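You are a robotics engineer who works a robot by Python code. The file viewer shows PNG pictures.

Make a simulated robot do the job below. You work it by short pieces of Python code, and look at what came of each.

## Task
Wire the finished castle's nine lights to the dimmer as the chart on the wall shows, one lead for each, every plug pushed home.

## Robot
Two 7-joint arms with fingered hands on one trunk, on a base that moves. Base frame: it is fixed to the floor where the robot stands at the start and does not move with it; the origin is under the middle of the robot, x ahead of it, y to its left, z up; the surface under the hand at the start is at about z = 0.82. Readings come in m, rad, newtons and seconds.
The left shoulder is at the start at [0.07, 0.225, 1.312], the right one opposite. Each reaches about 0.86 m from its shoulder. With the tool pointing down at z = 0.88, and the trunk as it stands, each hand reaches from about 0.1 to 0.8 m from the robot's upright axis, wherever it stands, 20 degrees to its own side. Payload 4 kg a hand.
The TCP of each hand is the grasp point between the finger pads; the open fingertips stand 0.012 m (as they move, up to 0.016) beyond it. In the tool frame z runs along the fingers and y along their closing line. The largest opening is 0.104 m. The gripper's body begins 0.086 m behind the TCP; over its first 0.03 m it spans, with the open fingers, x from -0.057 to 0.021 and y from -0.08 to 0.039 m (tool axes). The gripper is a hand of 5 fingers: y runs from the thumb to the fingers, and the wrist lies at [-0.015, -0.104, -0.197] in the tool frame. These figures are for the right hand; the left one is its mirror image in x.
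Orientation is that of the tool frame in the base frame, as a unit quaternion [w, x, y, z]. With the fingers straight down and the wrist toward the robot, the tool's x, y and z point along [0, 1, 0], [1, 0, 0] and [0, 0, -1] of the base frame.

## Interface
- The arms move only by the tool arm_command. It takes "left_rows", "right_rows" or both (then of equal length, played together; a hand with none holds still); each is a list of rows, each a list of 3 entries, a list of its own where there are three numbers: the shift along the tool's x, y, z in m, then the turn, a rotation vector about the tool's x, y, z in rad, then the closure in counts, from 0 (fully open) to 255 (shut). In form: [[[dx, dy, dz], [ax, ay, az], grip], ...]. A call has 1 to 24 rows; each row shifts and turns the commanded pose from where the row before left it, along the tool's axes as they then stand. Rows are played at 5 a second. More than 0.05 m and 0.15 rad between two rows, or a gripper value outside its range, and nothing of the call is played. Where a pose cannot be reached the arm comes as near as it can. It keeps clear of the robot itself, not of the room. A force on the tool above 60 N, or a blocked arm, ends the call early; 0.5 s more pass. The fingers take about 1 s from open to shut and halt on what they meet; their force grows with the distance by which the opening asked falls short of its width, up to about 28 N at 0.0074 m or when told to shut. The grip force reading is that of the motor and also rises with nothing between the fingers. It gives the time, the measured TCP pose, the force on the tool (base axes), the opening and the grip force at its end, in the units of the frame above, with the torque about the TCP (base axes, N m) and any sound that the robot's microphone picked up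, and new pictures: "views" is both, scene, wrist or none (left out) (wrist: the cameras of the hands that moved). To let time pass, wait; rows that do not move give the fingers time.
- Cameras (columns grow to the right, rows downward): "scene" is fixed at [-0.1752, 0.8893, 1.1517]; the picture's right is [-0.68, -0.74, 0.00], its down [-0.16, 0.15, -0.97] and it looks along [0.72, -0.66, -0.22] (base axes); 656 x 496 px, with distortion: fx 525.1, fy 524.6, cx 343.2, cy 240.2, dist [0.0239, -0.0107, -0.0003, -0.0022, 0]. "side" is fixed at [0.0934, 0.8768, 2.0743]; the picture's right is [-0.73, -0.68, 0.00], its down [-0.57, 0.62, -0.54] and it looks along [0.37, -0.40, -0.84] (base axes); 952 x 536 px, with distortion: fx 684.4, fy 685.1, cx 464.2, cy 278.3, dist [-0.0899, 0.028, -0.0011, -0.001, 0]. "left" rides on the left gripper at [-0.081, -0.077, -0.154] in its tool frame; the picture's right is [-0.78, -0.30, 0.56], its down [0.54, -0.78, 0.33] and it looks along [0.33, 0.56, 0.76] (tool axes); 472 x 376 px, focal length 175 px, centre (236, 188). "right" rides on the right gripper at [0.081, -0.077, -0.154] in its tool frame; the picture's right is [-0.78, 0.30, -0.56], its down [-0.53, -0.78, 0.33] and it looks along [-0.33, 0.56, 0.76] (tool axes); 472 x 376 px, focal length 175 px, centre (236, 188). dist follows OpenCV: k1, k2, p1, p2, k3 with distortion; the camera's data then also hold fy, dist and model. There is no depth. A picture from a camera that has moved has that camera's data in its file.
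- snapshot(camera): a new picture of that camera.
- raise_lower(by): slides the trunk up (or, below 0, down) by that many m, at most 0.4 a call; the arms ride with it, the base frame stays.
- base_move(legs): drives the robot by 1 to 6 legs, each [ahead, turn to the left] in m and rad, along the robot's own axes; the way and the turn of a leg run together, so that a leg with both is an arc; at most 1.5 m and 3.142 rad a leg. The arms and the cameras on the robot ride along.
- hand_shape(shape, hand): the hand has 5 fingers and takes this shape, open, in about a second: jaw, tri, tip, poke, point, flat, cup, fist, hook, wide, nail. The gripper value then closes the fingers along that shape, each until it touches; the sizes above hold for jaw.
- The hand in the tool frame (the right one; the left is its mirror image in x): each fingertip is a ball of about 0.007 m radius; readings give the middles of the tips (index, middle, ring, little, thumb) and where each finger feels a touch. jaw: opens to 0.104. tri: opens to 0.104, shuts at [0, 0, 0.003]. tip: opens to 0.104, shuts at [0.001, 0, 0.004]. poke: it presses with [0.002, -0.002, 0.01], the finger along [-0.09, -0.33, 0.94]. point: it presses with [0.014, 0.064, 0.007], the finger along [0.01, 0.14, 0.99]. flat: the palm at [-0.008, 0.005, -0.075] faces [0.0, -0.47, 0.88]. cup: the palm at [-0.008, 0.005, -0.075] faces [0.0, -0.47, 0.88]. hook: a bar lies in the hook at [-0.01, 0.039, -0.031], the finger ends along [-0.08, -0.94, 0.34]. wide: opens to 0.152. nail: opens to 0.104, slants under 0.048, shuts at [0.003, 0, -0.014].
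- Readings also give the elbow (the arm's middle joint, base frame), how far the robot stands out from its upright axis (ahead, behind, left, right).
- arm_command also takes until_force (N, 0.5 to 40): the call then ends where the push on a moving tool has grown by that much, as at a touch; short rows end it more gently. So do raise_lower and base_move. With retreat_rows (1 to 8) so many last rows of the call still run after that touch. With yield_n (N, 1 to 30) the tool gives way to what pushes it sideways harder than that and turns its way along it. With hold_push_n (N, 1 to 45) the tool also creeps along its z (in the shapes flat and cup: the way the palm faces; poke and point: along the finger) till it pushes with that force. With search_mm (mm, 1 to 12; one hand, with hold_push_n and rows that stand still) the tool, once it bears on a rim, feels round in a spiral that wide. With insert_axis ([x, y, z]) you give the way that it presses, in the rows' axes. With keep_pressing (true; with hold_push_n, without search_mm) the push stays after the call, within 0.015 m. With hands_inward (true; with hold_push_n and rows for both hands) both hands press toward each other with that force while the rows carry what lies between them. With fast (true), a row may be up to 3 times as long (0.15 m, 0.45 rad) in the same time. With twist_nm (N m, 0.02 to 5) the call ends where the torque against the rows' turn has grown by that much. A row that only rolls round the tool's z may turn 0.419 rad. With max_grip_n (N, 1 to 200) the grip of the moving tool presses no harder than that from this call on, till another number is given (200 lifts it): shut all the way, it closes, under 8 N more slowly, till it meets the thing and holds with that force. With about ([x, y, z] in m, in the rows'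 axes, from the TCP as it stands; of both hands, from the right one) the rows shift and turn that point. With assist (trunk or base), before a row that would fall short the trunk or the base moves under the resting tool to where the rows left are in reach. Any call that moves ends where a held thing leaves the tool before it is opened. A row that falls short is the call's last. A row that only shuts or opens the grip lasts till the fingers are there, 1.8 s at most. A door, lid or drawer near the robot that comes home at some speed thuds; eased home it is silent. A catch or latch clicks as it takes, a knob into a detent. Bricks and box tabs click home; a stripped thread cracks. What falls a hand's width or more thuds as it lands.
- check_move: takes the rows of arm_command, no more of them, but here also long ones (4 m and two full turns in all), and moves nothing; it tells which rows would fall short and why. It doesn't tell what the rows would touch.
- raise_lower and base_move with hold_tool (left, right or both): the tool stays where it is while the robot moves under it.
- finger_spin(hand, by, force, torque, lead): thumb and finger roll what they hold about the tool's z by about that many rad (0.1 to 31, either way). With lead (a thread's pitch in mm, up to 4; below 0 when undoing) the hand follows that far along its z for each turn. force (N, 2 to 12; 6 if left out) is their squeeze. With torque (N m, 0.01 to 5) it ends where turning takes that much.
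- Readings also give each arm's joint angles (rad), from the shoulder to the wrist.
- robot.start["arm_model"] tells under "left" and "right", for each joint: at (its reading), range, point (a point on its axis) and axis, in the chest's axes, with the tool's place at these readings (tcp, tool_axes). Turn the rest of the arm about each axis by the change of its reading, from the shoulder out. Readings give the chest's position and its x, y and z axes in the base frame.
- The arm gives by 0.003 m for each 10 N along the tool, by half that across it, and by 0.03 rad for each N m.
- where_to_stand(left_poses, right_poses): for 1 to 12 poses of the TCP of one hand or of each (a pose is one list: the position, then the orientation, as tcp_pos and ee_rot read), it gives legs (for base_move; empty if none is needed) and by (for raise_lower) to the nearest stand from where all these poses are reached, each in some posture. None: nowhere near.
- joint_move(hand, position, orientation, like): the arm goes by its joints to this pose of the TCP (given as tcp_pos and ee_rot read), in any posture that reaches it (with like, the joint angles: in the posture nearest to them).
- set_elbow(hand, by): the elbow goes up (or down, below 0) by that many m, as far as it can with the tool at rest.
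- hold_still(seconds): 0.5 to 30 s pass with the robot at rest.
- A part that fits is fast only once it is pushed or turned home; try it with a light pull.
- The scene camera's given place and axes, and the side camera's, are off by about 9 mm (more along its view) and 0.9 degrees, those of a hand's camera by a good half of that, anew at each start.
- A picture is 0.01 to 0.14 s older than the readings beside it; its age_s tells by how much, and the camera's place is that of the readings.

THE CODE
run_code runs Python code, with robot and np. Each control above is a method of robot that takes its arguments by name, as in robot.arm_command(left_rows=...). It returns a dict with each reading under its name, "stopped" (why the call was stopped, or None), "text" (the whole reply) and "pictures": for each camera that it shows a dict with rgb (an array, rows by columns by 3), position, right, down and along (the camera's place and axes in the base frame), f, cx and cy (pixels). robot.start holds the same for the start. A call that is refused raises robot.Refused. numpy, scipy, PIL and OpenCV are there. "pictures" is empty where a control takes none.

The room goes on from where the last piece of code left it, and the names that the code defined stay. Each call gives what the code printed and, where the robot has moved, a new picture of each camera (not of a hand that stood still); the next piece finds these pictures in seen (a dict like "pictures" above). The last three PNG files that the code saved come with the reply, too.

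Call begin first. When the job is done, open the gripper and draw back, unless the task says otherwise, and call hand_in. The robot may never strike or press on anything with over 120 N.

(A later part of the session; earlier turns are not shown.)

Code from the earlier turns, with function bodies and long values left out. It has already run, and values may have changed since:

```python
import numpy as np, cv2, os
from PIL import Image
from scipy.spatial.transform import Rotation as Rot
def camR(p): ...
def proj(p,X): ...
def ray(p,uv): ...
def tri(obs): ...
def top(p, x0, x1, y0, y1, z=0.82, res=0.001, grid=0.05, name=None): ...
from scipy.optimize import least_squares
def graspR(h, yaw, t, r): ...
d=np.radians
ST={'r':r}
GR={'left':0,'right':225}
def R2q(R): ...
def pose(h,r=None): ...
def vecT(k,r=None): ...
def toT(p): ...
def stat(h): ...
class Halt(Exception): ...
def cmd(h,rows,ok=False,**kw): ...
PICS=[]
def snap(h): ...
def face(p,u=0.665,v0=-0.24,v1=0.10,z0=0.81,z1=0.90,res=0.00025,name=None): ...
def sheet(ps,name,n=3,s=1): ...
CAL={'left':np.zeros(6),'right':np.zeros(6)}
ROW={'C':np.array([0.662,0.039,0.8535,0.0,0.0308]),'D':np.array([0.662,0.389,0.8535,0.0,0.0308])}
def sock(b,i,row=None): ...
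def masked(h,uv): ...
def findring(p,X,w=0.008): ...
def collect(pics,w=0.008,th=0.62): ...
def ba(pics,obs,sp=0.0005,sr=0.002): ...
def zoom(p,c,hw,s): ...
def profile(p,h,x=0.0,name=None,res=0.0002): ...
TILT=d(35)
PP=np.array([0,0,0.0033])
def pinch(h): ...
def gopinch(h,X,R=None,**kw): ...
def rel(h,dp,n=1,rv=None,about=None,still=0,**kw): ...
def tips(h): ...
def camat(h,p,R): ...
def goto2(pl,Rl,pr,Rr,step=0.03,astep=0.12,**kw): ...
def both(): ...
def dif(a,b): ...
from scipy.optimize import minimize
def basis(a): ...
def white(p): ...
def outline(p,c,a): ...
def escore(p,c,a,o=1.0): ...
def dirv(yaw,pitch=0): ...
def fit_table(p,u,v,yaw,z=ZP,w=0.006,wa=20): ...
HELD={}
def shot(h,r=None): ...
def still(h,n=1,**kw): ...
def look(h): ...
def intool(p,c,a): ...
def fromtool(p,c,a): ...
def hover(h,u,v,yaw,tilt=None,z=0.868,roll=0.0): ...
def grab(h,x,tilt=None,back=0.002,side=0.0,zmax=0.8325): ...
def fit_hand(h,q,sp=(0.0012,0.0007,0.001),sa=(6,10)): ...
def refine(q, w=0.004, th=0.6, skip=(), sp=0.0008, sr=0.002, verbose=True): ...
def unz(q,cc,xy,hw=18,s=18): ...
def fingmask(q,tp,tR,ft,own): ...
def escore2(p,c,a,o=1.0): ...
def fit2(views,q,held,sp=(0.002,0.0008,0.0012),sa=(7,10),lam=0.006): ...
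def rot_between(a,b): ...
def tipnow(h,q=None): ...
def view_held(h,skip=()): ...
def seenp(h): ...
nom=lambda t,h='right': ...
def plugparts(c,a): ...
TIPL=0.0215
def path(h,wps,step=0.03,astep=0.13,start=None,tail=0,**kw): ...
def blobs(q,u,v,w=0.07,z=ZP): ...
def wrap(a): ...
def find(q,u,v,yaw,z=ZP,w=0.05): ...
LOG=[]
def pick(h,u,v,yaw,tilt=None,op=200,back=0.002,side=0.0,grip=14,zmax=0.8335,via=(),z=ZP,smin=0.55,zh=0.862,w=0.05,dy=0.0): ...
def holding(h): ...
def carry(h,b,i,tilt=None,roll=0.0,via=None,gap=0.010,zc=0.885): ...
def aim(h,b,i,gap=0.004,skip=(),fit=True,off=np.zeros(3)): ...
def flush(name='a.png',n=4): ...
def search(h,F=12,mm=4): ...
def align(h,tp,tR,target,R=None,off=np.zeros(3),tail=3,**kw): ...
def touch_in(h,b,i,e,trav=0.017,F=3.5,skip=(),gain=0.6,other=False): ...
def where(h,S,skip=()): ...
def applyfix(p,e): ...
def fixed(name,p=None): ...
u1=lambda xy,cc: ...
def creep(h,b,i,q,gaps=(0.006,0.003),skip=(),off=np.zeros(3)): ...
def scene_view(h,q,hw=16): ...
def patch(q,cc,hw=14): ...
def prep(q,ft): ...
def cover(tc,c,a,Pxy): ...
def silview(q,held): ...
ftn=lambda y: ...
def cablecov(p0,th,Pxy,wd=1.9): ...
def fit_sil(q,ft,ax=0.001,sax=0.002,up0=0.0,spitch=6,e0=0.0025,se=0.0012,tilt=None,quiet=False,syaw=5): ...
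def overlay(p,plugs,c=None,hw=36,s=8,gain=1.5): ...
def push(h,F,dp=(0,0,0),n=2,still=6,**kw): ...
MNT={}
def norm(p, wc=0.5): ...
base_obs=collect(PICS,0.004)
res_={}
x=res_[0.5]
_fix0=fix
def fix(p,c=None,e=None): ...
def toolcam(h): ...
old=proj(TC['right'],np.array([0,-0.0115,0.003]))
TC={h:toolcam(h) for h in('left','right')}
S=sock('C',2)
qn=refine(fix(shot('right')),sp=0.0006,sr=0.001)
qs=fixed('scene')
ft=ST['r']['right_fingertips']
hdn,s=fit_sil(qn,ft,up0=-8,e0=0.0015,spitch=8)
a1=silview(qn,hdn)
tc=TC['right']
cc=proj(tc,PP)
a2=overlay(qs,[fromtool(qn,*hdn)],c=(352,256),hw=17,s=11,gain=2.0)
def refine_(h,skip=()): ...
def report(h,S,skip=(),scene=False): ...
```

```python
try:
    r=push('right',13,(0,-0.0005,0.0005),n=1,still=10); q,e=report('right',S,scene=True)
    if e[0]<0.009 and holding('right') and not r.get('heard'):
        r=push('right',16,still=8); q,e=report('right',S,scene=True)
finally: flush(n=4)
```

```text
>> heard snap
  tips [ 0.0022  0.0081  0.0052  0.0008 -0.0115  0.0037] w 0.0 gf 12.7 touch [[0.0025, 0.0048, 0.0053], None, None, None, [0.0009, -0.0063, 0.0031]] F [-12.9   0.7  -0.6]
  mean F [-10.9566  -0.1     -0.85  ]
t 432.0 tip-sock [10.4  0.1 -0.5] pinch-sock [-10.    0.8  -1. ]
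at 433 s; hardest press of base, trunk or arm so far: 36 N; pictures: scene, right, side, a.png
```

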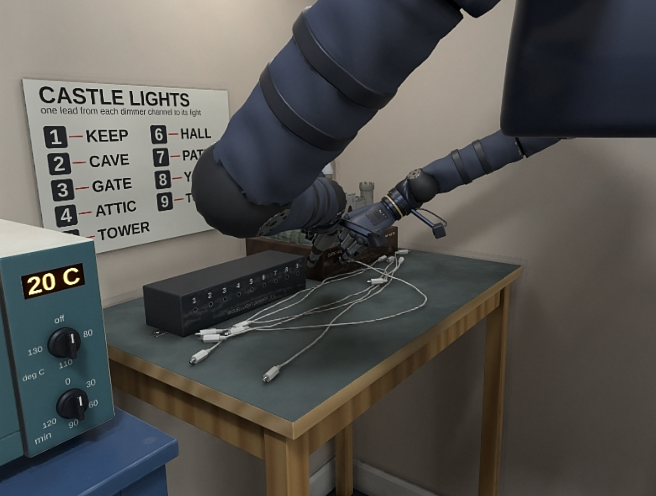

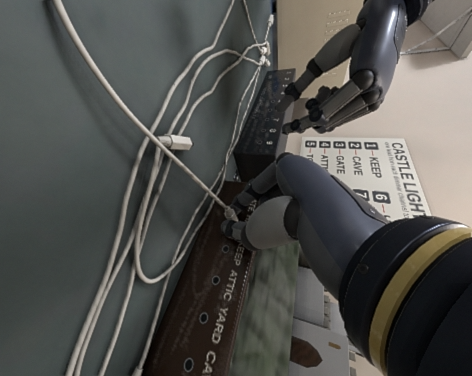

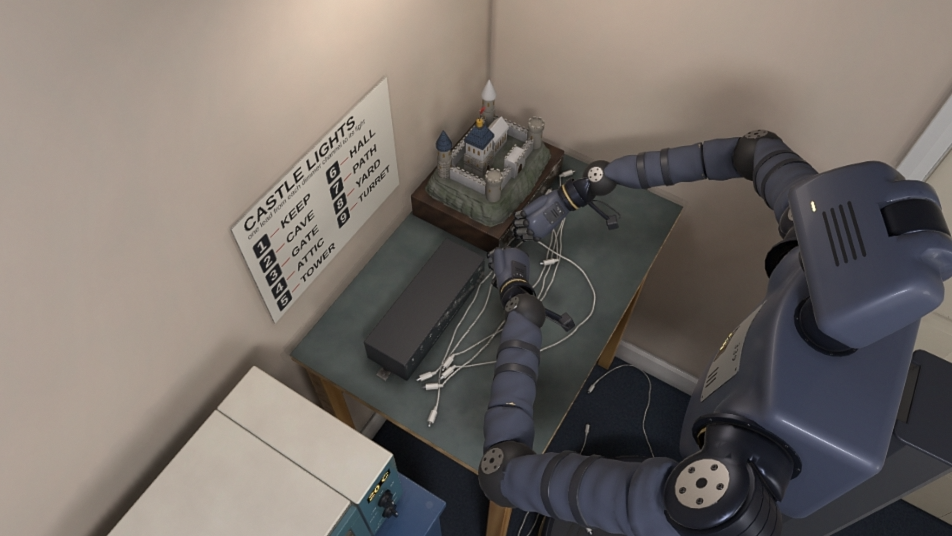

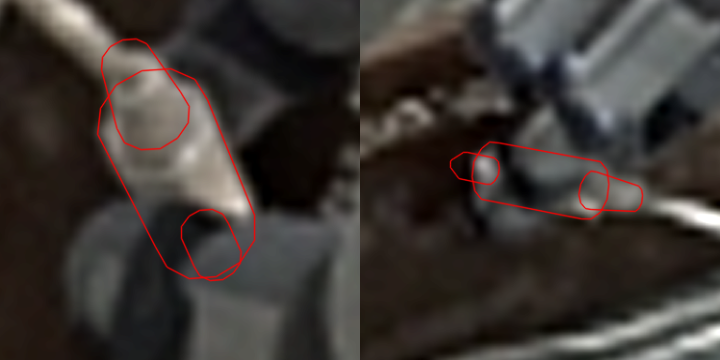

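```python
def release(h,op=205,pull=False):
    if pull:
        r=rel(h,(-0.008,0,0),n=6,until_force=max(3,abs(vecT(h+'_wrist_force')[0])+3),ok=True); tips(h)
    else:
        f=vecT(h+'_wrist_force')[0]
        if f<-2: rel(h,(f*0.0003,0,0),n=1)
    GR[h]=op; still(h,2,ok=True); tips(h)
    X=pinch(h); path(h,[(X+[-0.004,0,0.016],None,0.008),(X+[-0.03,0,0.03],None)],views='wrist',until_force=None) if False else path(h,[(X+[-0.004,0,0.016],None,0.008),(X+[-0.03,0,0.03],None)],views='wrist')
def homecheck(q,b,i):
    S=sock(b,i); f=lambda x:-escore(q,S+[x[0]-0.0123,x[1],x[2]],np.array([1.,0,0]))+0.02*((x[1]/0.0007)**2+(x[2]/0.0007)**2)
    best=min((minimize(f,[g,0,0],method='Nelder-Mead',options=dict(initial_simplex=np.array([g,0,0])+np.r_[np.zeros((1,3)),np.eye(3)*0.001],xatol=1e-4,fatol=1e-3)) for g in (0,-0.004)),key=lambda s:s.fun)
    print(b,i,'front face to socket mm',np.round(best.x*1000,1),round(-best.fun,2)); LOG.append(overlay(q,[(S-[0.0123,0,0],np.array([1.,0,0]))],hw=22,s=9,gain=1.8))
try:
    release('right',pull=True); q=refine_('right',skip=[('C',2)]); homecheck(q,'C',2)
    goto2((0.58,0.40,0.92),graspR('left',d(50),d(10),0),(0.585,-0.10,0.915),graspR('right',d(-50),d(10),d(5)),step=0.04,views='wrist')
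    qr=refine_('right',skip=[('C',2)]); ql=refine_('left'); homecheck(qr,'C',2)
    Image.fromarray(np.hstack([top(ql,0.42,0.68,0.18,0.52,z=0.825,res=0.0005,grid=0.04),top(qr,0.42,0.68,-0.28,0.12,z=0.825,res=0.0005,grid=0.04)])).save('b.png')
finally: flush(n=4)
```

```text
tips [ 0.0022  0.0081  0.0052  0.0004 -0.0111  0.0041] w 0.0 gf 12.6 touch [[0.0009, 0.0053, 0.0048], None, None, None, [0.0009, -0.0062, 0.0027]] F [-2.3 -0.3 -0.6]
  tips [ 0.0001  0.0175  0.0037 -0.0005 -0.0177  0.0024] w 0.0205 gf 0.0 touch None F [0.3 0.1 0.8]
C 2 front face to socket mm [1.2 0.  0.1] 0.94
C 2 front face to socket mm [1.6 0.5 0.2] 0.89
at 447 s; hardest press of base, trunk or arm so far: 36 N; pictures: scene, right, left, side, b.png, a.png
```

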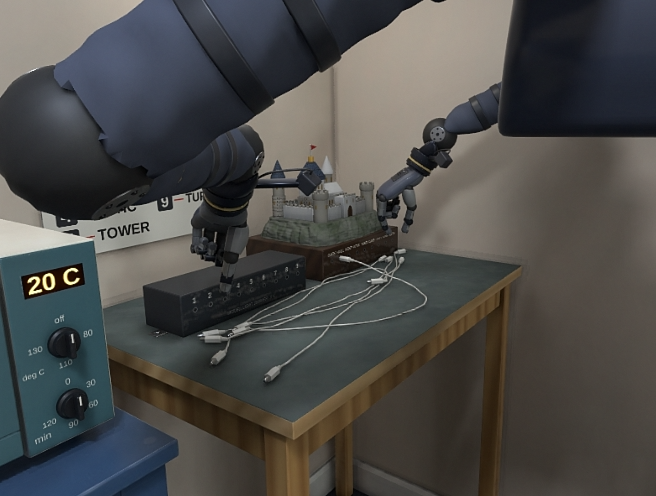

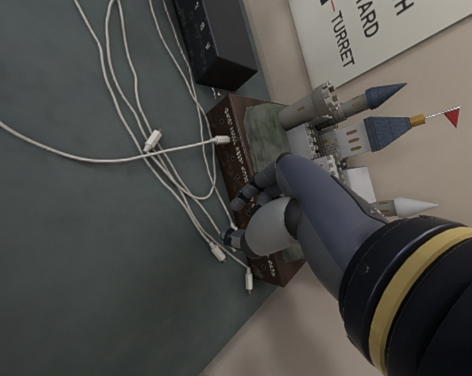

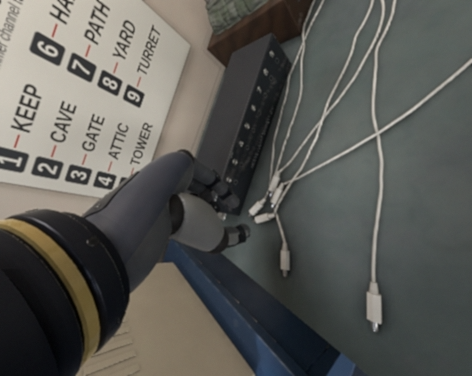

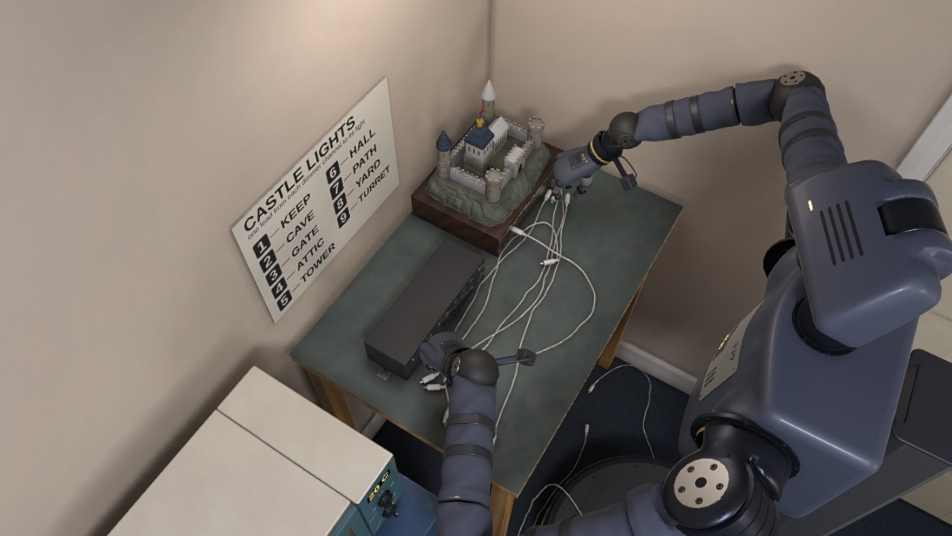

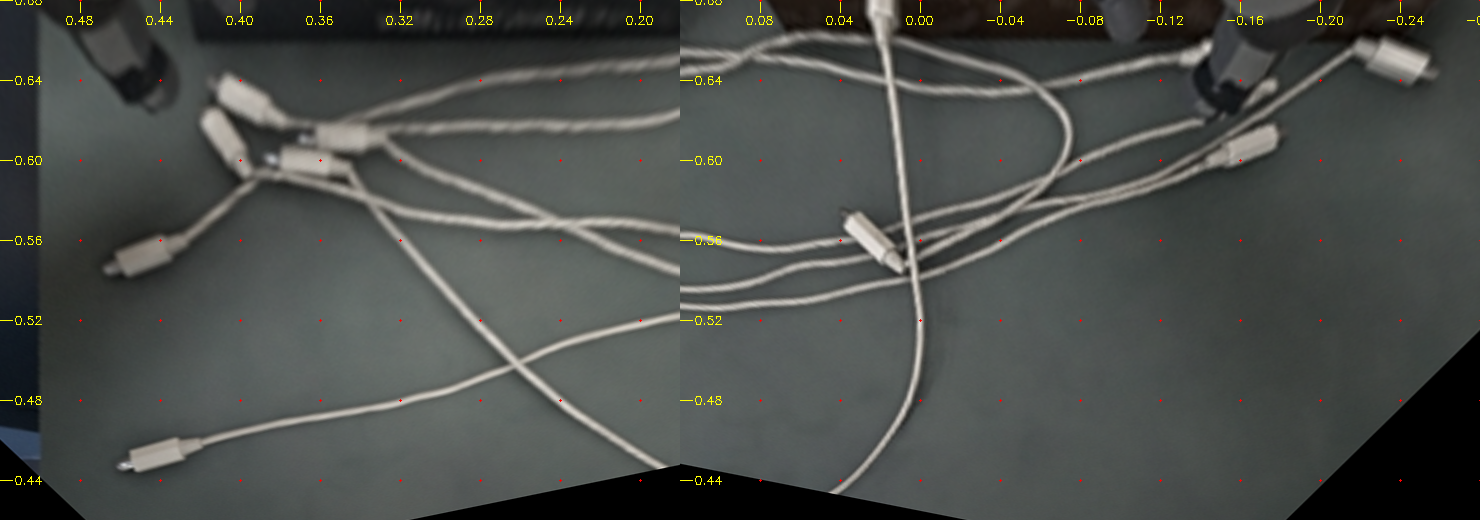

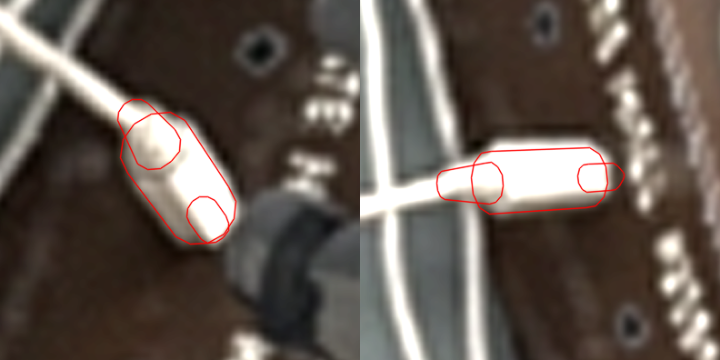

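```python
FULL={('C',2):'lead6'}
def skips(): return [k for k in FULL]
def fitheld(h,q,**kw):
    hd,s=fit_sil(q,ST['r'][h+'_fingertips'],**kw); HELD[h]=hd; LOG.append(silview(q,hd)); return s
def stage(h,b,i,roll=0.0,via=None,zc=0.885,**kw):
    S=sock(b,i); carry(h,b,i,roll=roll,via=via,gap=0.008,zc=zc)
    if not holding(h): print('LOST'); return None
    q=refine(fix(shot(h)),skip=skips()+[(b,i)],sp=0.0006,sr=0.001); fitheld(h,q,**kw); print('t',ST['r']['clock'],'tip-sock',np.round((tipnow(h,q)-S)*1000,1))
    align(h,q['tp'],q['tR'],S-[0.0045,0,0],tail=1,views='wrist')
    q=refine(fix(shot(h)),skip=skips()+[(b,i)],sp=0.0006,sr=0.001); fitheld(h,q,**kw); print('t',ST['r']['clock'],'tip-sock',np.round((tipnow(h,q)-S)*1000,1),'axis',np.round(q['tR']@HELD[h][1],3)); tips(h)
    return q
try:
    x,s=fit_table(ql,0.453,0.441,d(103)); print(x,s)
    ok=pick('left',x[0],x[1],x[2],op=200,back=0.0,grip=13,via=[((0.50,0.44,0.90),graspR('left',d(80),d(25),0))],w=0.04)
    if ok:
        q=stage('left','D',8,via=[((0.50,0.40,0.885),graspR('left',d(65),TILT,0)),((0.57,0.26,0.895),graspR('left',d(20),TILT,0))],ax=0.0,spitch=5,e0=0.003,se=0.001)
        if q: LOG.append(np.clip(zoom(q,proj(TC['left'],PP),17,11)[0]*2.0,0,255).astype(np.uint8))
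finally: flush(n=3)
```

```text
[0.4528 0.441  1.8335] 0.8246688610596433
t 454.6 found [0.4554 0.4429] 103.5 0.76
  low [0.457  0.4411] 104.5 0.77
STOPPED left stopped in row 8 (left hand): the force on the tool changed by as much as was asked; the commanded pose now lies on the row's line, as far along as the tool got
  touch [0.4572 0.4378 0.83  ]
  tips [-0.0001  0.018   0.0049 -0.0004 -0.0192  0.0024] w 0.0214 gf 0.1 touch [[-0.003, 0.0196, 0.0135], None, None, None, [-0.0034, -0.0231, 0.0121]] F [0.8 0.1 1.1]
  tips [-0.0007  0.0073  0.0043 -0.0003 -0.0102  0.0016] w 0.004 gf 7.8 touch [[-0.0005, 0.0062, 0.0016], None, None, None, [0.0003, -0.0065, -0.0002]] F [-1.  -0.9  2.2]
  tips [-0.0007  0.0073  0.0043 -0.0003 -0.0102  0.0029] w 0.003 gf 5.8 touch [[-0.0004, 0.0054, -0.0009], None, None, None, [0.0005, -0.0052, -0.0011]] F [ 0.  -0.3  0.9]
rings [('D', 4), ('D', 5), ('D', 6)] shift mm [ 0.1 -0.4 -0.8] res 0.16
  sil: ax 2.1 e -3.9 yaw 5.5 noseup 10.7 score 127 fg/bg [42. 13.]
t 467.1 tip-sock [-7.1 -3.7 10.8]
rings [('D', 4), ('D', 5), ('D', 6)] shift mm [-0.2 -0.5  0.2] res 0.21
  sil: ax -2.1 e -2.1 yaw 3.6 noseup 17.6 score 129 fg/bg [48. 24.]
t 469.5 tip-sock [-10.1   0.1   0.5] axis [0.992 0.034 0.119]
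  tips [-0.0009  0.0088  0.004  -0.0013 -0.01    0.0021] w 0.0037 gf 5.8 touch [[-0.0004, 0.0048, -0.0013], None, None, None, [0.0003, -0.0051, -0.0021]] F [ 0.3  1.1 -0.2]
at 470 s; hardest press of base, trunk or arm so far: 36 N; pictures: scene, left, side, a.png
```

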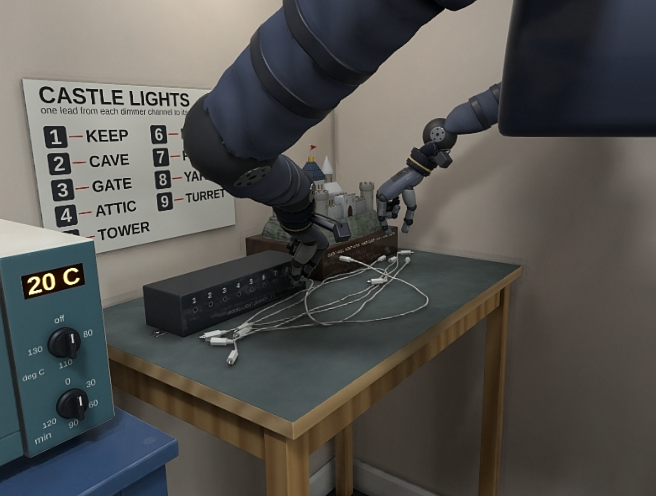

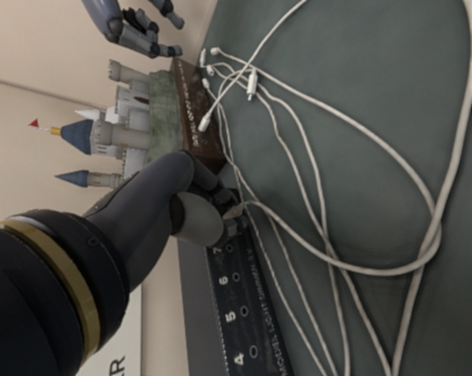

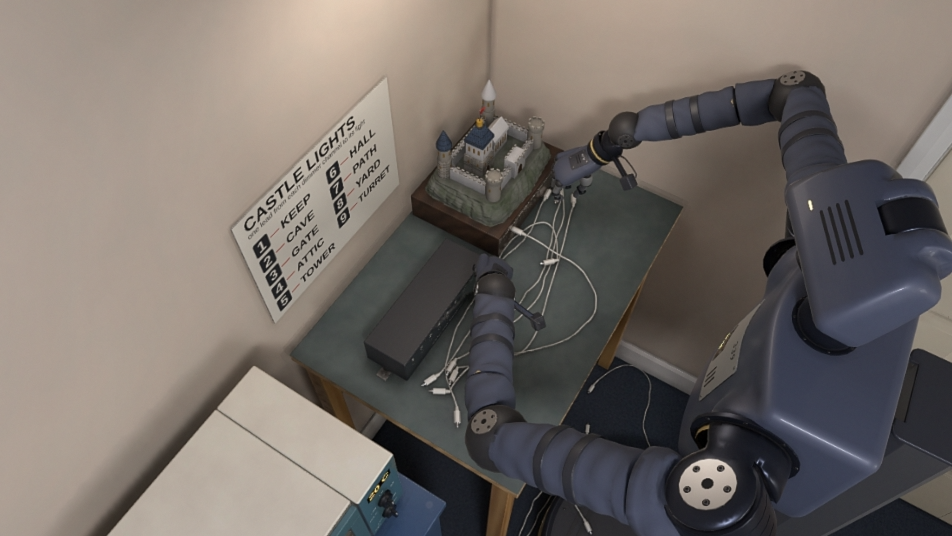

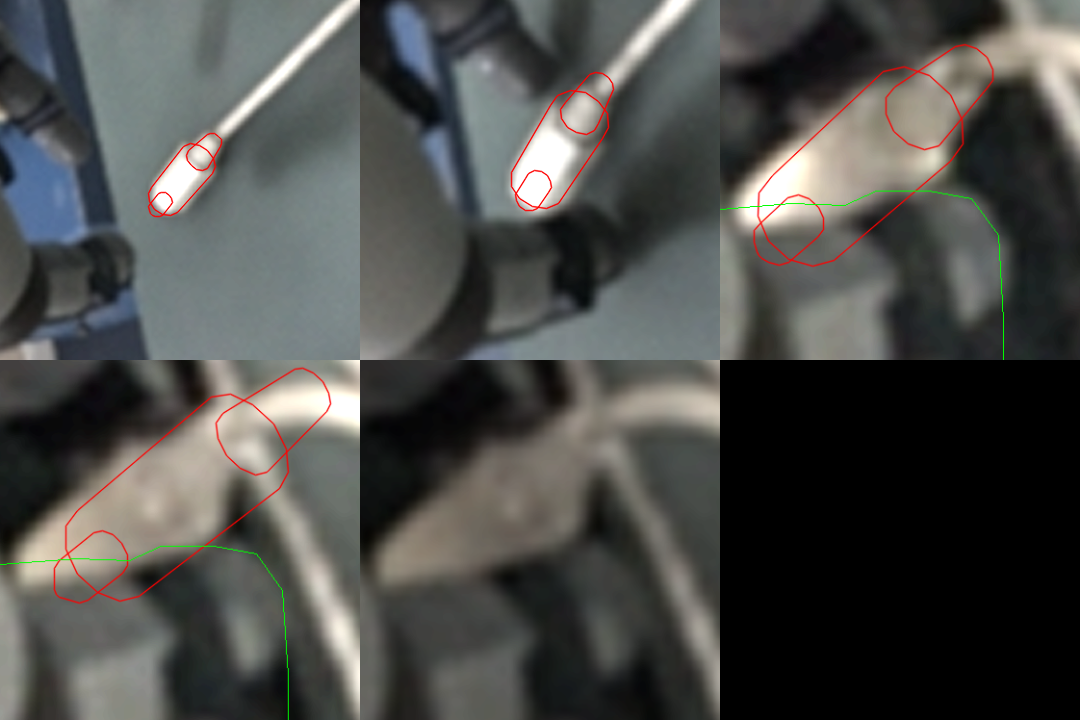

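```python
qn=q; ft=ST['r']['left_fingertips']; S=sock('D',8); qs=fixed('scene')
ims=[]
for kw in (dict(ax=0.002,sax=0.002,up0=5,spitch=8,e0=-0.006,se=0.0015),dict(ax=0.005,sax=0.002,up0=0,spitch=5,e0=-0.006,se=0.0015)):
    hd,s=fit_sil(qn,ft,**kw); print('tip-sock',(qn['tp']+qn['tR']@(hd[0]+hd[1]*TIPL)-S)*1000, qn['tR']@hd[1])
    cc=proj(qs,fromtool(qn,*hd)[0]); ims+=[silview(qn,hd),overlay(qs,[fromtool(qn,*hd)],c=cc,hw=17,s=11,gain=2.2),np.clip(zoom(qs,cc,17,11)[0]*2.2,0,255).astype(np.uint8)]
sheet(ims,'a.png',n=3,s=1.2)
```

```text
sil: ax 0.9 e -8.7 yaw -0.8 noseup 20.8 score 186 fg/bg [48. 24.]
tip-sock [-8.9693  4.7355  8.5544] [0.9786 0.109  0.1746]
  sil: ax 1.6 e -8.3 yaw 2.2 noseup 15.6 score 176 fg/bg [48. 24.]
tip-sock [-7.0995  3.5177  6.3544] [0.9947 0.0573 0.0857]
at 470 s; hardest press of base, trunk or arm so far: 36 N; pictures: a.png
```

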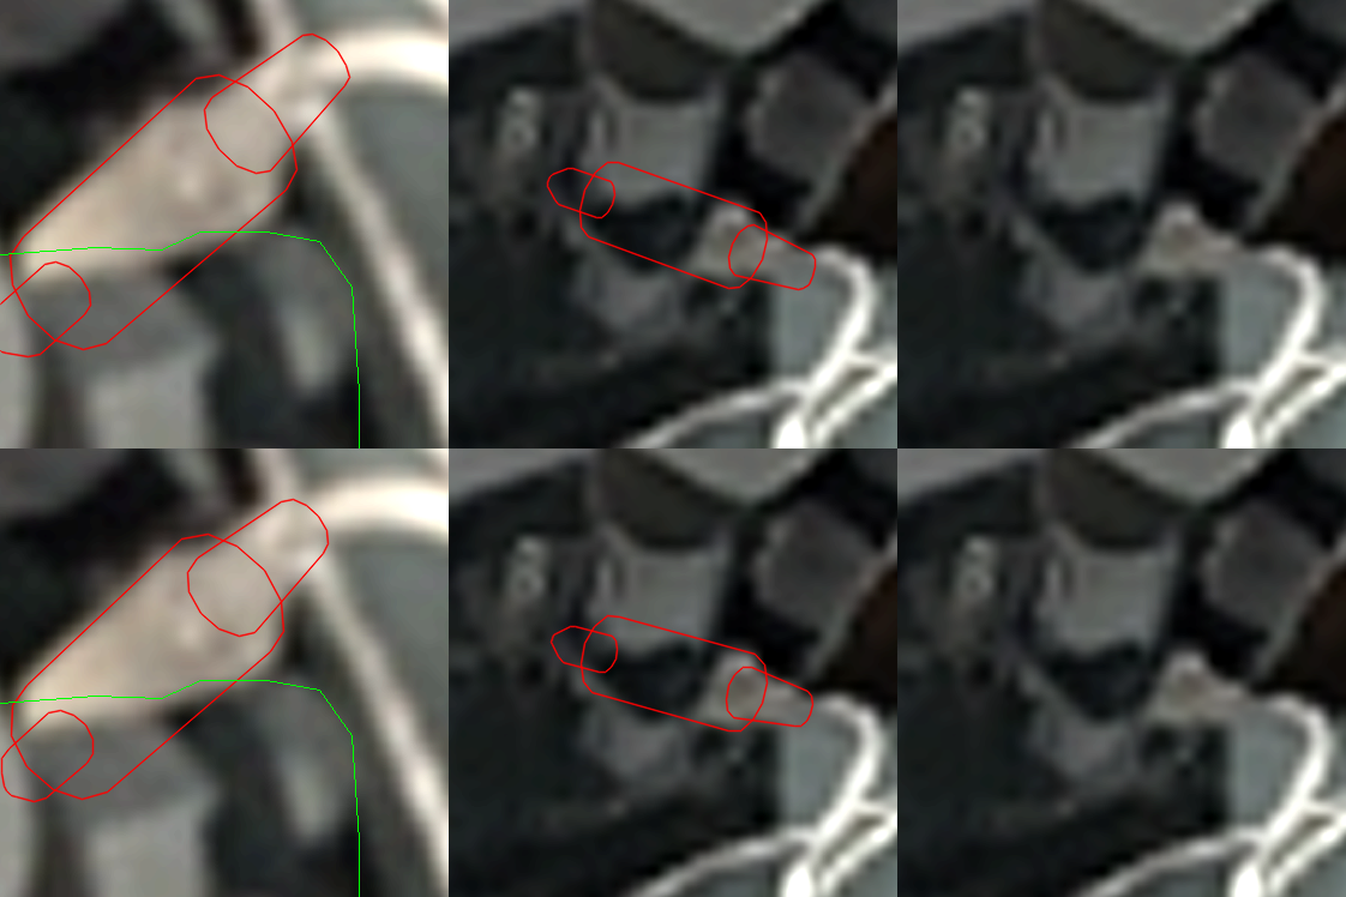

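```python
c0=proj(TC['left'],PP); Pn=qn['tp']+qn['tR']@PP
uz=lambda xy,cc,s=13.2: np.array(xy)/s+cc-17
Xr,e1=tri([(qn,uz((292,92),c0)),(qs,uz((346,255),cc))]); Xf,e2=tri([(qn,uz((222,160),c0)),(qs,uz((286,244),cc))])
print((Xr-Pn)*1000,e1,(Xf-Pn)*1000,e2,'model rear',(fromtool(qn,*hd)[0]-0.0123*qn['tR']@hd[1]-Pn)*1000)
kw=dict(ax=0.004,sax=0.0012,up0=12,spitch=3,e0=-0.008,se=0.0012)
try:
    fitheld('left',qn,**kw); print('tip-sock',(tipnow('left',qn)-S)*1000)
    align('left',qn['tp'],qn['tR'],S-[0.004,0,0],tail=1,views='wrist'); tips('left')
    q=refine_('left',skips()+[('D',8)]); kw['spitch']=5; fitheld('left',q,**kw); print('tip-sock',(tipnow('left',q)-S)*1000,q['tR']@HELD['left'][1])
    LOG.append(np.clip(zoom(q,c0,17,11)[0]*2.5,0,255).astype(np.uint8)); scene_view('left',q)
finally: flush(n=4)
```

```text
[-22.0031  -0.9317   6.9441] [array([ 0.1, -0.1]), array([-0.,  0.])] [-11.1605  -0.5444   6.9234] [array([ 0.1, -0.1]), array([-0., -0.])] model rear [-11.8918  -1.2995   6.8914]
  sil: ax 2.1 e -8.6 yaw 0.2 noseup 18.4 score 184 fg/bg [48. 24.]
tip-sock [-7.2353  4.4837  7.7323]
  tips [-0.0009  0.0088  0.004  -0.0013 -0.01    0.0021] w 0.0036 gf 6.0 touch [[0.0006, 0.0049, -0.0014], None, None, None, [-0.0002, -0.0046, -0.0025]] F [ 0.8  0.1 -0.2]
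  sil: ax 1.1 e -8.3 yaw -5.4 noseup 23.4 score 188 fg/bg [50. 31.]
tip-sock [-6.9069  2.5     1.8936] [0.9912 0.0936 0.0935]
at 478 s; hardest press of base, trunk or arm so far: 36 N; pictures: scene, left, side, a.png
```

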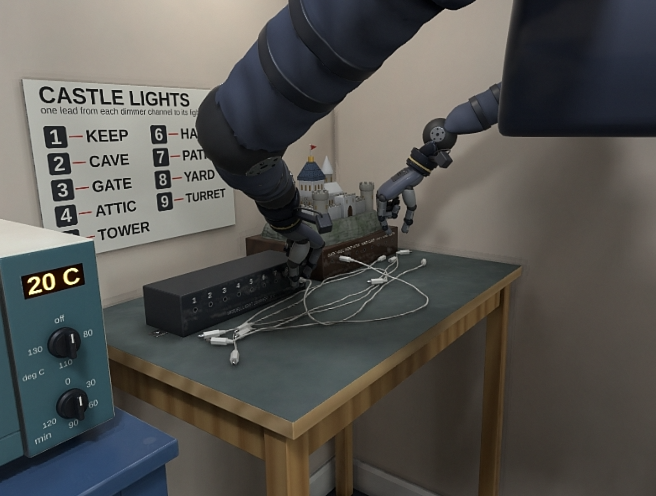

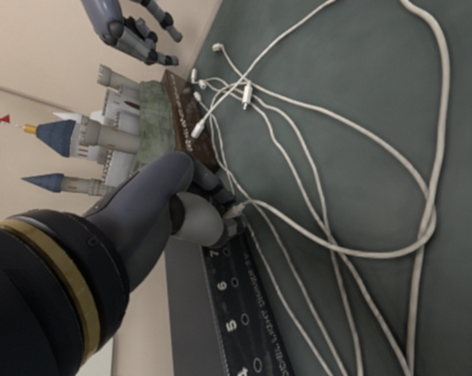

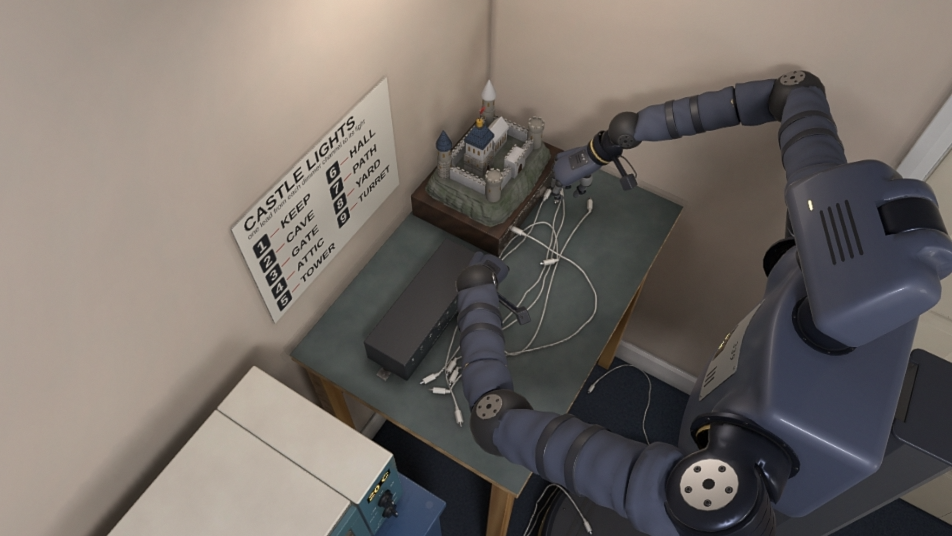

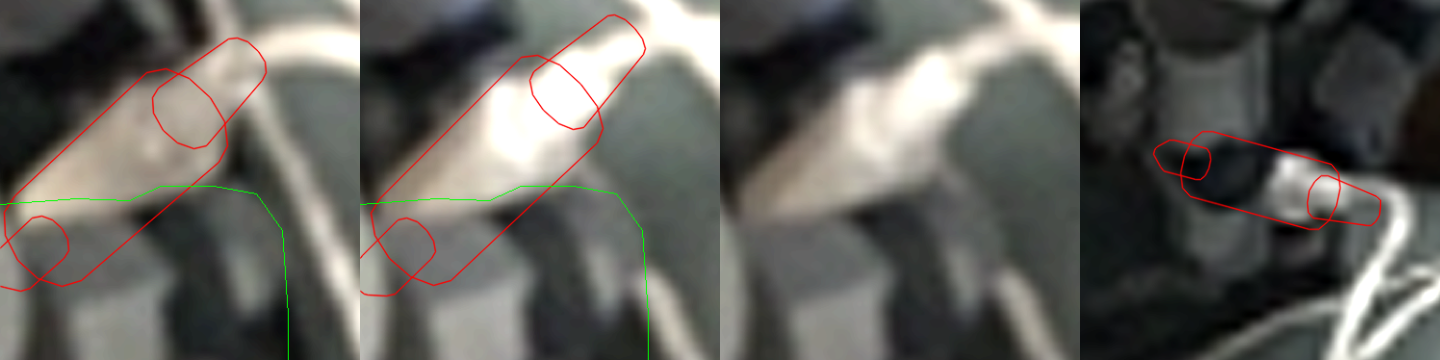

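```python
def manual(h,q,pts,lines=(),tilt=None,quiet=False):
    # pts: (camera, pixel, axial station, sd); lines: (camera, pixel) on the body's silhouette
    c0,a0=fromtool(q,*HELD[h]); b=np.cross([0,0,1.],a0); b/=np.linalg.norm(b); n=np.cross(a0,b); ft=np.array(ST['r'][h+'_fingertips'])
    def mk(x):
        a=a0+b*x[3]*0.1+n*x[4]*0.1; return c0+x[:3]*0.001,a/np.linalg.norm(a)
    def f(x):
        c,a=mk(x); out=[(proj(cam,c+a*s)-uv)/sd for cam,uv,s,sd in pts]
        for cam,uv in lines:
            dv=ray(cam,uv); m=np.cross(dv,a); m/=np.linalg.norm(m); out.append([(abs((c-cam['position'])@m)-0.0057)/0.0004])
        ct,at=intool(q,c,a); s=(PP-ct)@at; out.append([((ct+at*s)[1]-0.5*(ft[0,1]+ft[4,1]))/0.0008]); out.append(x*[.15,.15,.15,.5,.5])
        return np.concatenate(out)
    s=least_squares(f,np.zeros(5)); c,a=mk(s.x); HELD[h]=intool(q,c,a); Pn=q['tp']+q['tR']@PP
    print('manual: c-pinch',np.round((c-Pn)*1000,1),'yaw/pitch',np.round(np.degrees([np.arctan2(a[1],a[0]),np.arcsin(a[2])]),1),'res',np.round(s.fun[:-5],1)); return c,a
qn=q; qs=fixed('scene'); cs=proj(qs,fromtool(qn,*HELD['left'])[0])
o=lambda xy: np.array(xy)/10.588+c0-17
sc=lambda xy: np.array(xy)/11.25+cs-16
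c_,a_=manual('left',qn,[(qn,o((245,68)),-0.0228,0.6),(qn,o((180,118)),-0.0123,0.6),(qs,sc((225,188)),-0.0123,0.5),(qs,sc((275,190)),-0.0228,0.5)],[(qn,o((130,90))),(qn,o((18,200)))])
print('tip-sock',(tipnow('left',qn)-S)*1000)
sheet([overlay(qn,[(c_,a_)],c=c0,hw=20,s=14,gain=1.8),np.clip(zoom(qn,c0,20,14)[0]*1.8,0,255).astype(np.uint8),overlay(qs,[(c_,a_)],c=cs,hw=20,s=14,gain=2),np.clip(zoom(qs,cs,20,14)[0]*2.,0,255).astype(np.uint8)],'a.png',n=2)
```

```text
manual: c-pinch [0.7 0.5 8.8] yaw/pitch [-1.  -1.9] res [-0.3 -0.6  0.2  0.4  0.3 -0.6 -0.2  0.5  0.3 -0.1  0.1]
tip-sock [-5.6522  0.9219  0.0363]
at 478 s; hardest press of base, trunk or arm so far: 36 N; pictures: a.png
```

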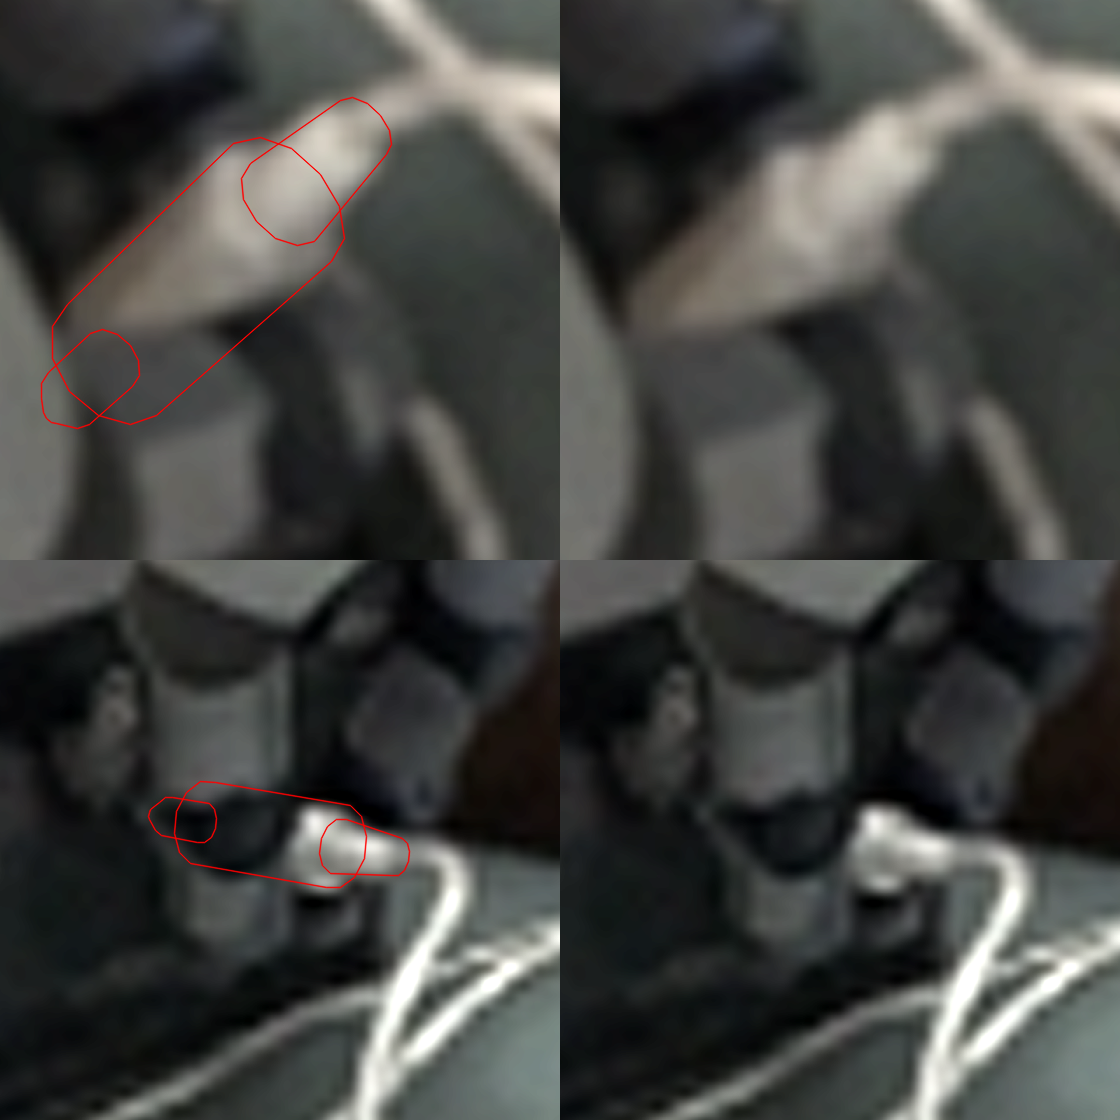

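```python
HELD['left']=intool(qn,c_+a_*0.0013+[0,0,-0.0003],dirv(d(-1),d(-4)))
try:
    e=tipnow('left',qn)-S
    r=rel('left',(0.002,-e[1],-e[2]),n=2,views='wrist'); q,e=report('left',S,skips()+[('D',8)])
    r=push('left',3,(0,-e[1]*0.7,-e[2]*0.7),n=1,still=7); q,e=report('left',S,skips()+[('D',8)],scene=True)
    r=push('left',6,still=6); q,e=report('left',S,skips()+[('D',8)],scene=True)
finally: flush(n=5)
```

```text
t 483.4 tip-sock [-2.6 -0.5 -0.9] pinch-sock [-26.   -0.5  -7.9]
  tips [-0.0019  0.0064  0.0039 -0.0013 -0.009   0.0021] w 0.0036 gf 10.7 touch [[-0.0012, 0.0049, -0.0032], None, None, None, [-0.0004, -0.005, -0.0035]] F [-1.8  0.6 -0.2]
  mean F [-1.1693  0.327  -0.07  ]
t 486.1 tip-sock [ 4.7 -0.7  0. ] pinch-sock [-18.8  -0.7  -6.9]
  tips [-0.0052  0.0052  0.0041 -0.0029 -0.0074  0.0024] w 0.0033 gf 12.5 touch [[-0.005, 0.004, -0.004], None, None, None, [-0.002, -0.0041, -0.0038]] F [-4.8  2.2 -0.6]
  mean F [-4.021   1.1715 -0.44  ]
t 488.7 tip-sock [ 7.5  0.  -0.3] pinch-sock [-15.9  -0.1  -7.2]
at 490 s; hardest press of base, trunk or arm so far: 36 N; pictures: scene, left, side, a.png
```

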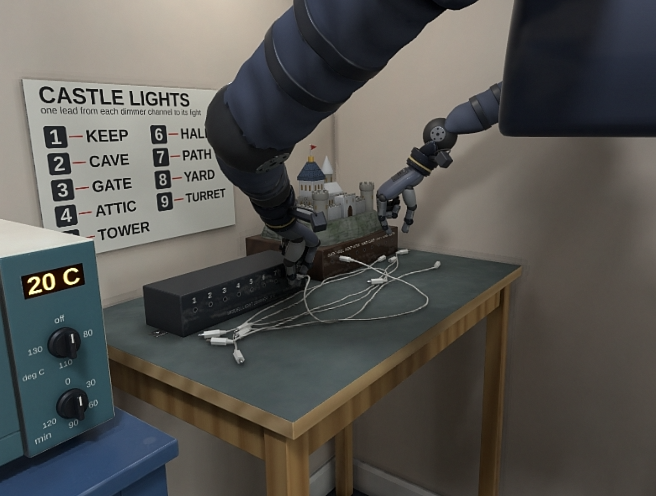

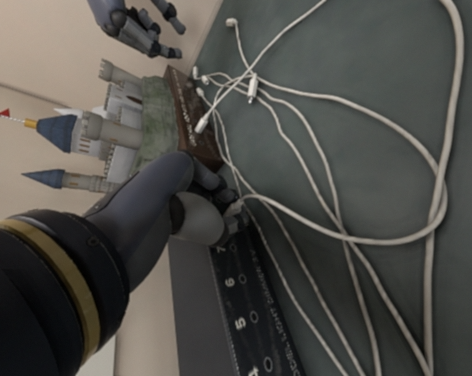

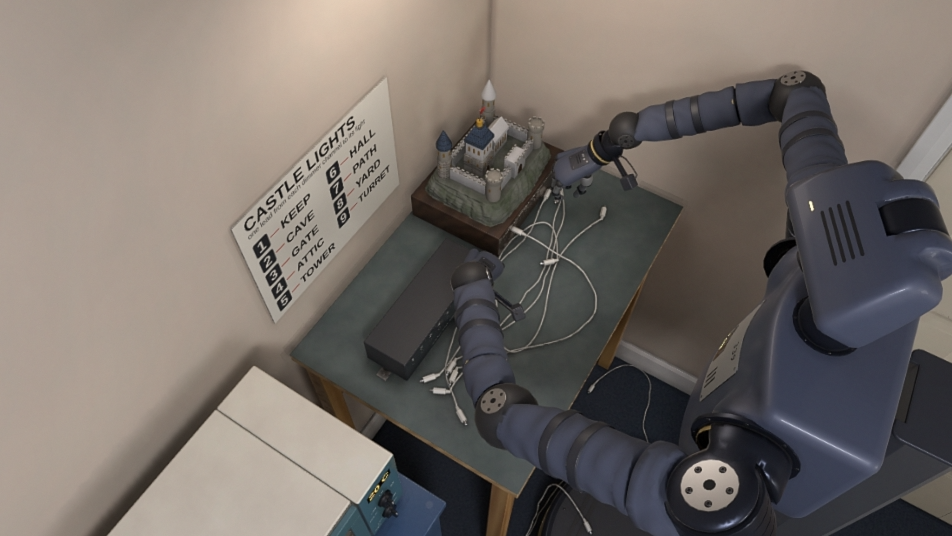

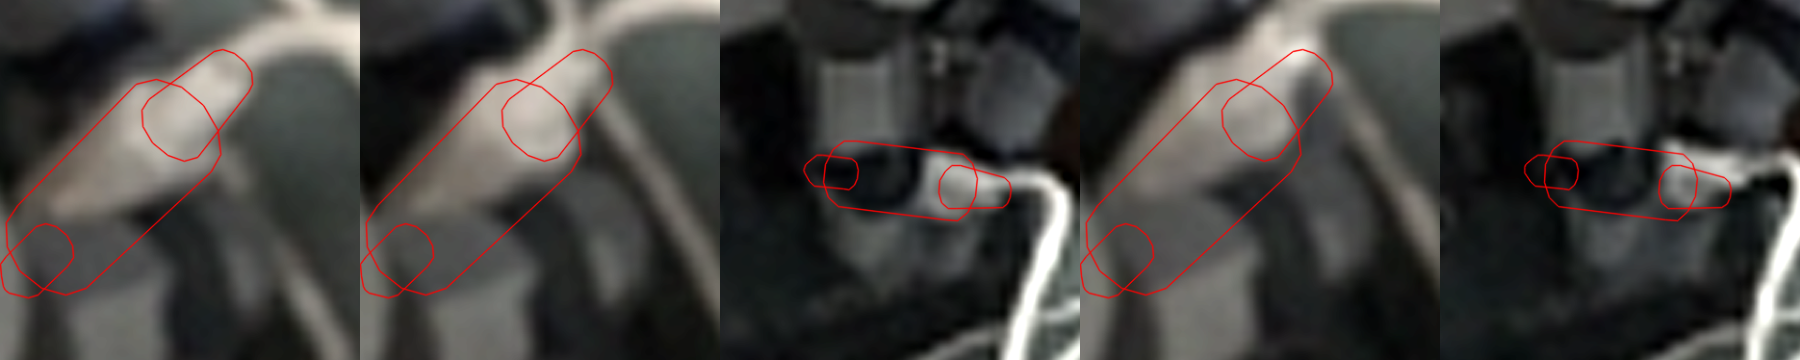

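```python
def homeview(q,b,i,depth=0.0):
    S=sock(b,i); LOG.append(overlay(q,[(S-[0.0109+depth,0,0],np.array([1.,0,0]))],c=proj(TC[q['h']],PP) if 'h' in q else None,hw=17,s=11,gain=2))
try:
    r=push('left',6,(0,0.0025,-0.0018),n=2,still=6); q=refine_('left',skips()+[('D',8)]); print(np.round((tipnow('left',q)-S)*1000,1)); homeview(q,'D',8,0.005)
    homeview(fixed('scene',toT(robot.snapshot(camera='scene')['pictures']['scene'])),'D',8,0.005)
finally: flush(n=5)
```

```text
tips [-0.0022  0.0029  0.0034 -0.0024 -0.0059  0.0021] w 0.0026 gf 13.2 touch [[-0.0015, 0.006, -0.0145], None, None, None, None] F [-4.  -1.2 -0.5]
  mean F [-4.4635 -1.1263 -0.65  ]
[ 9.9  0.7 -2.2]
at 498 s; hardest press of base, trunk or arm so far: 36 N; pictures: scene, side, a.png
```

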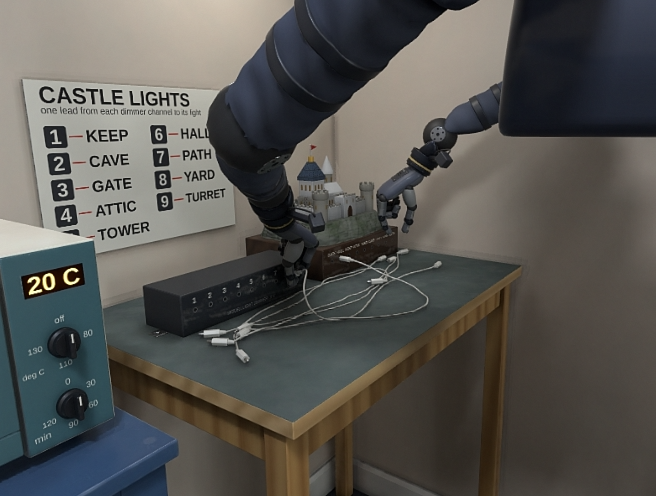

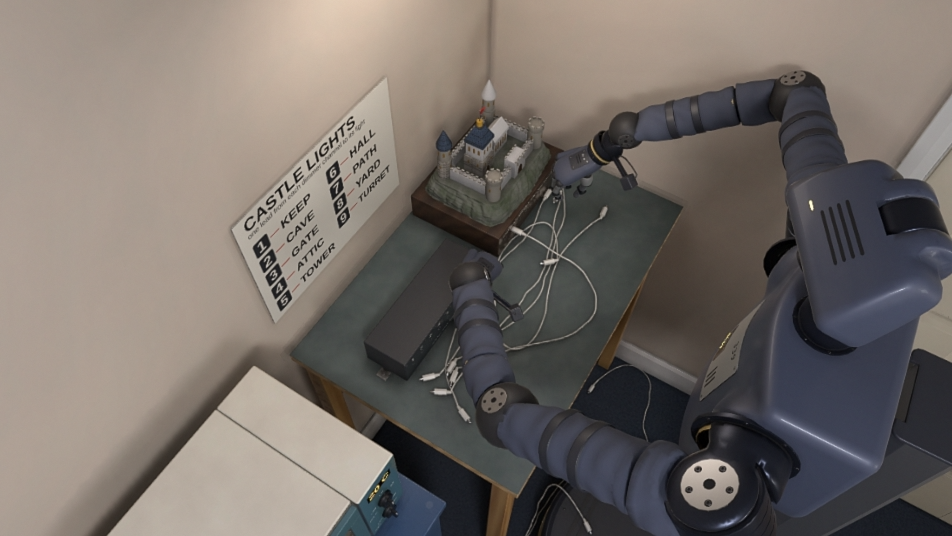

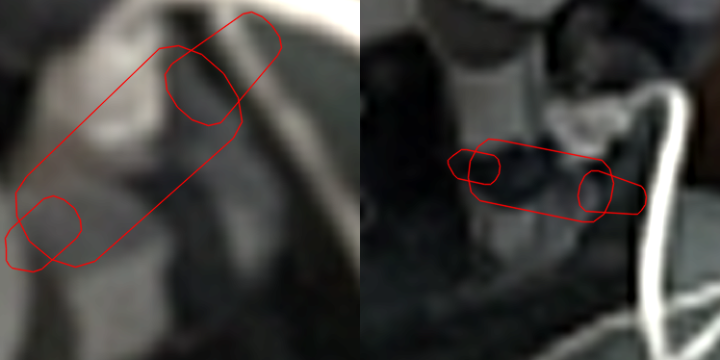

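```python
try:
    rel('left',(-0.003,0,0.004),n=2,ok=True)
    GR['left']=200; still('left',3,ok=True,views='wrist'); tips('left')
    q=refine_('left',skips()+[('D',8)]); homeview(q,'D',8,0.005)
    X=pinch('left'); path('left',[(X+[-0.004,0,0.018],None,0.008),(X+[-0.025,0,0.025],graspR('left',0,d(30),0))],views='wrist')
    q=refine_('left',skips()); top(q,0.52,0.68,0.08,0.30,z=0.826,res=0.0004,grid=0.02,name='b.png')
finally: flush(n=5)
```

```text
tips [ 0.      0.0173  0.0037  0.0002 -0.0184  0.0034] w 0.0215 gf 0.0 touch None F [-0.7 -0.8  0.5]
at 508 s; hardest press of base, trunk or arm so far: 36 N; pictures: scene, left, side, b.png, a.png
```

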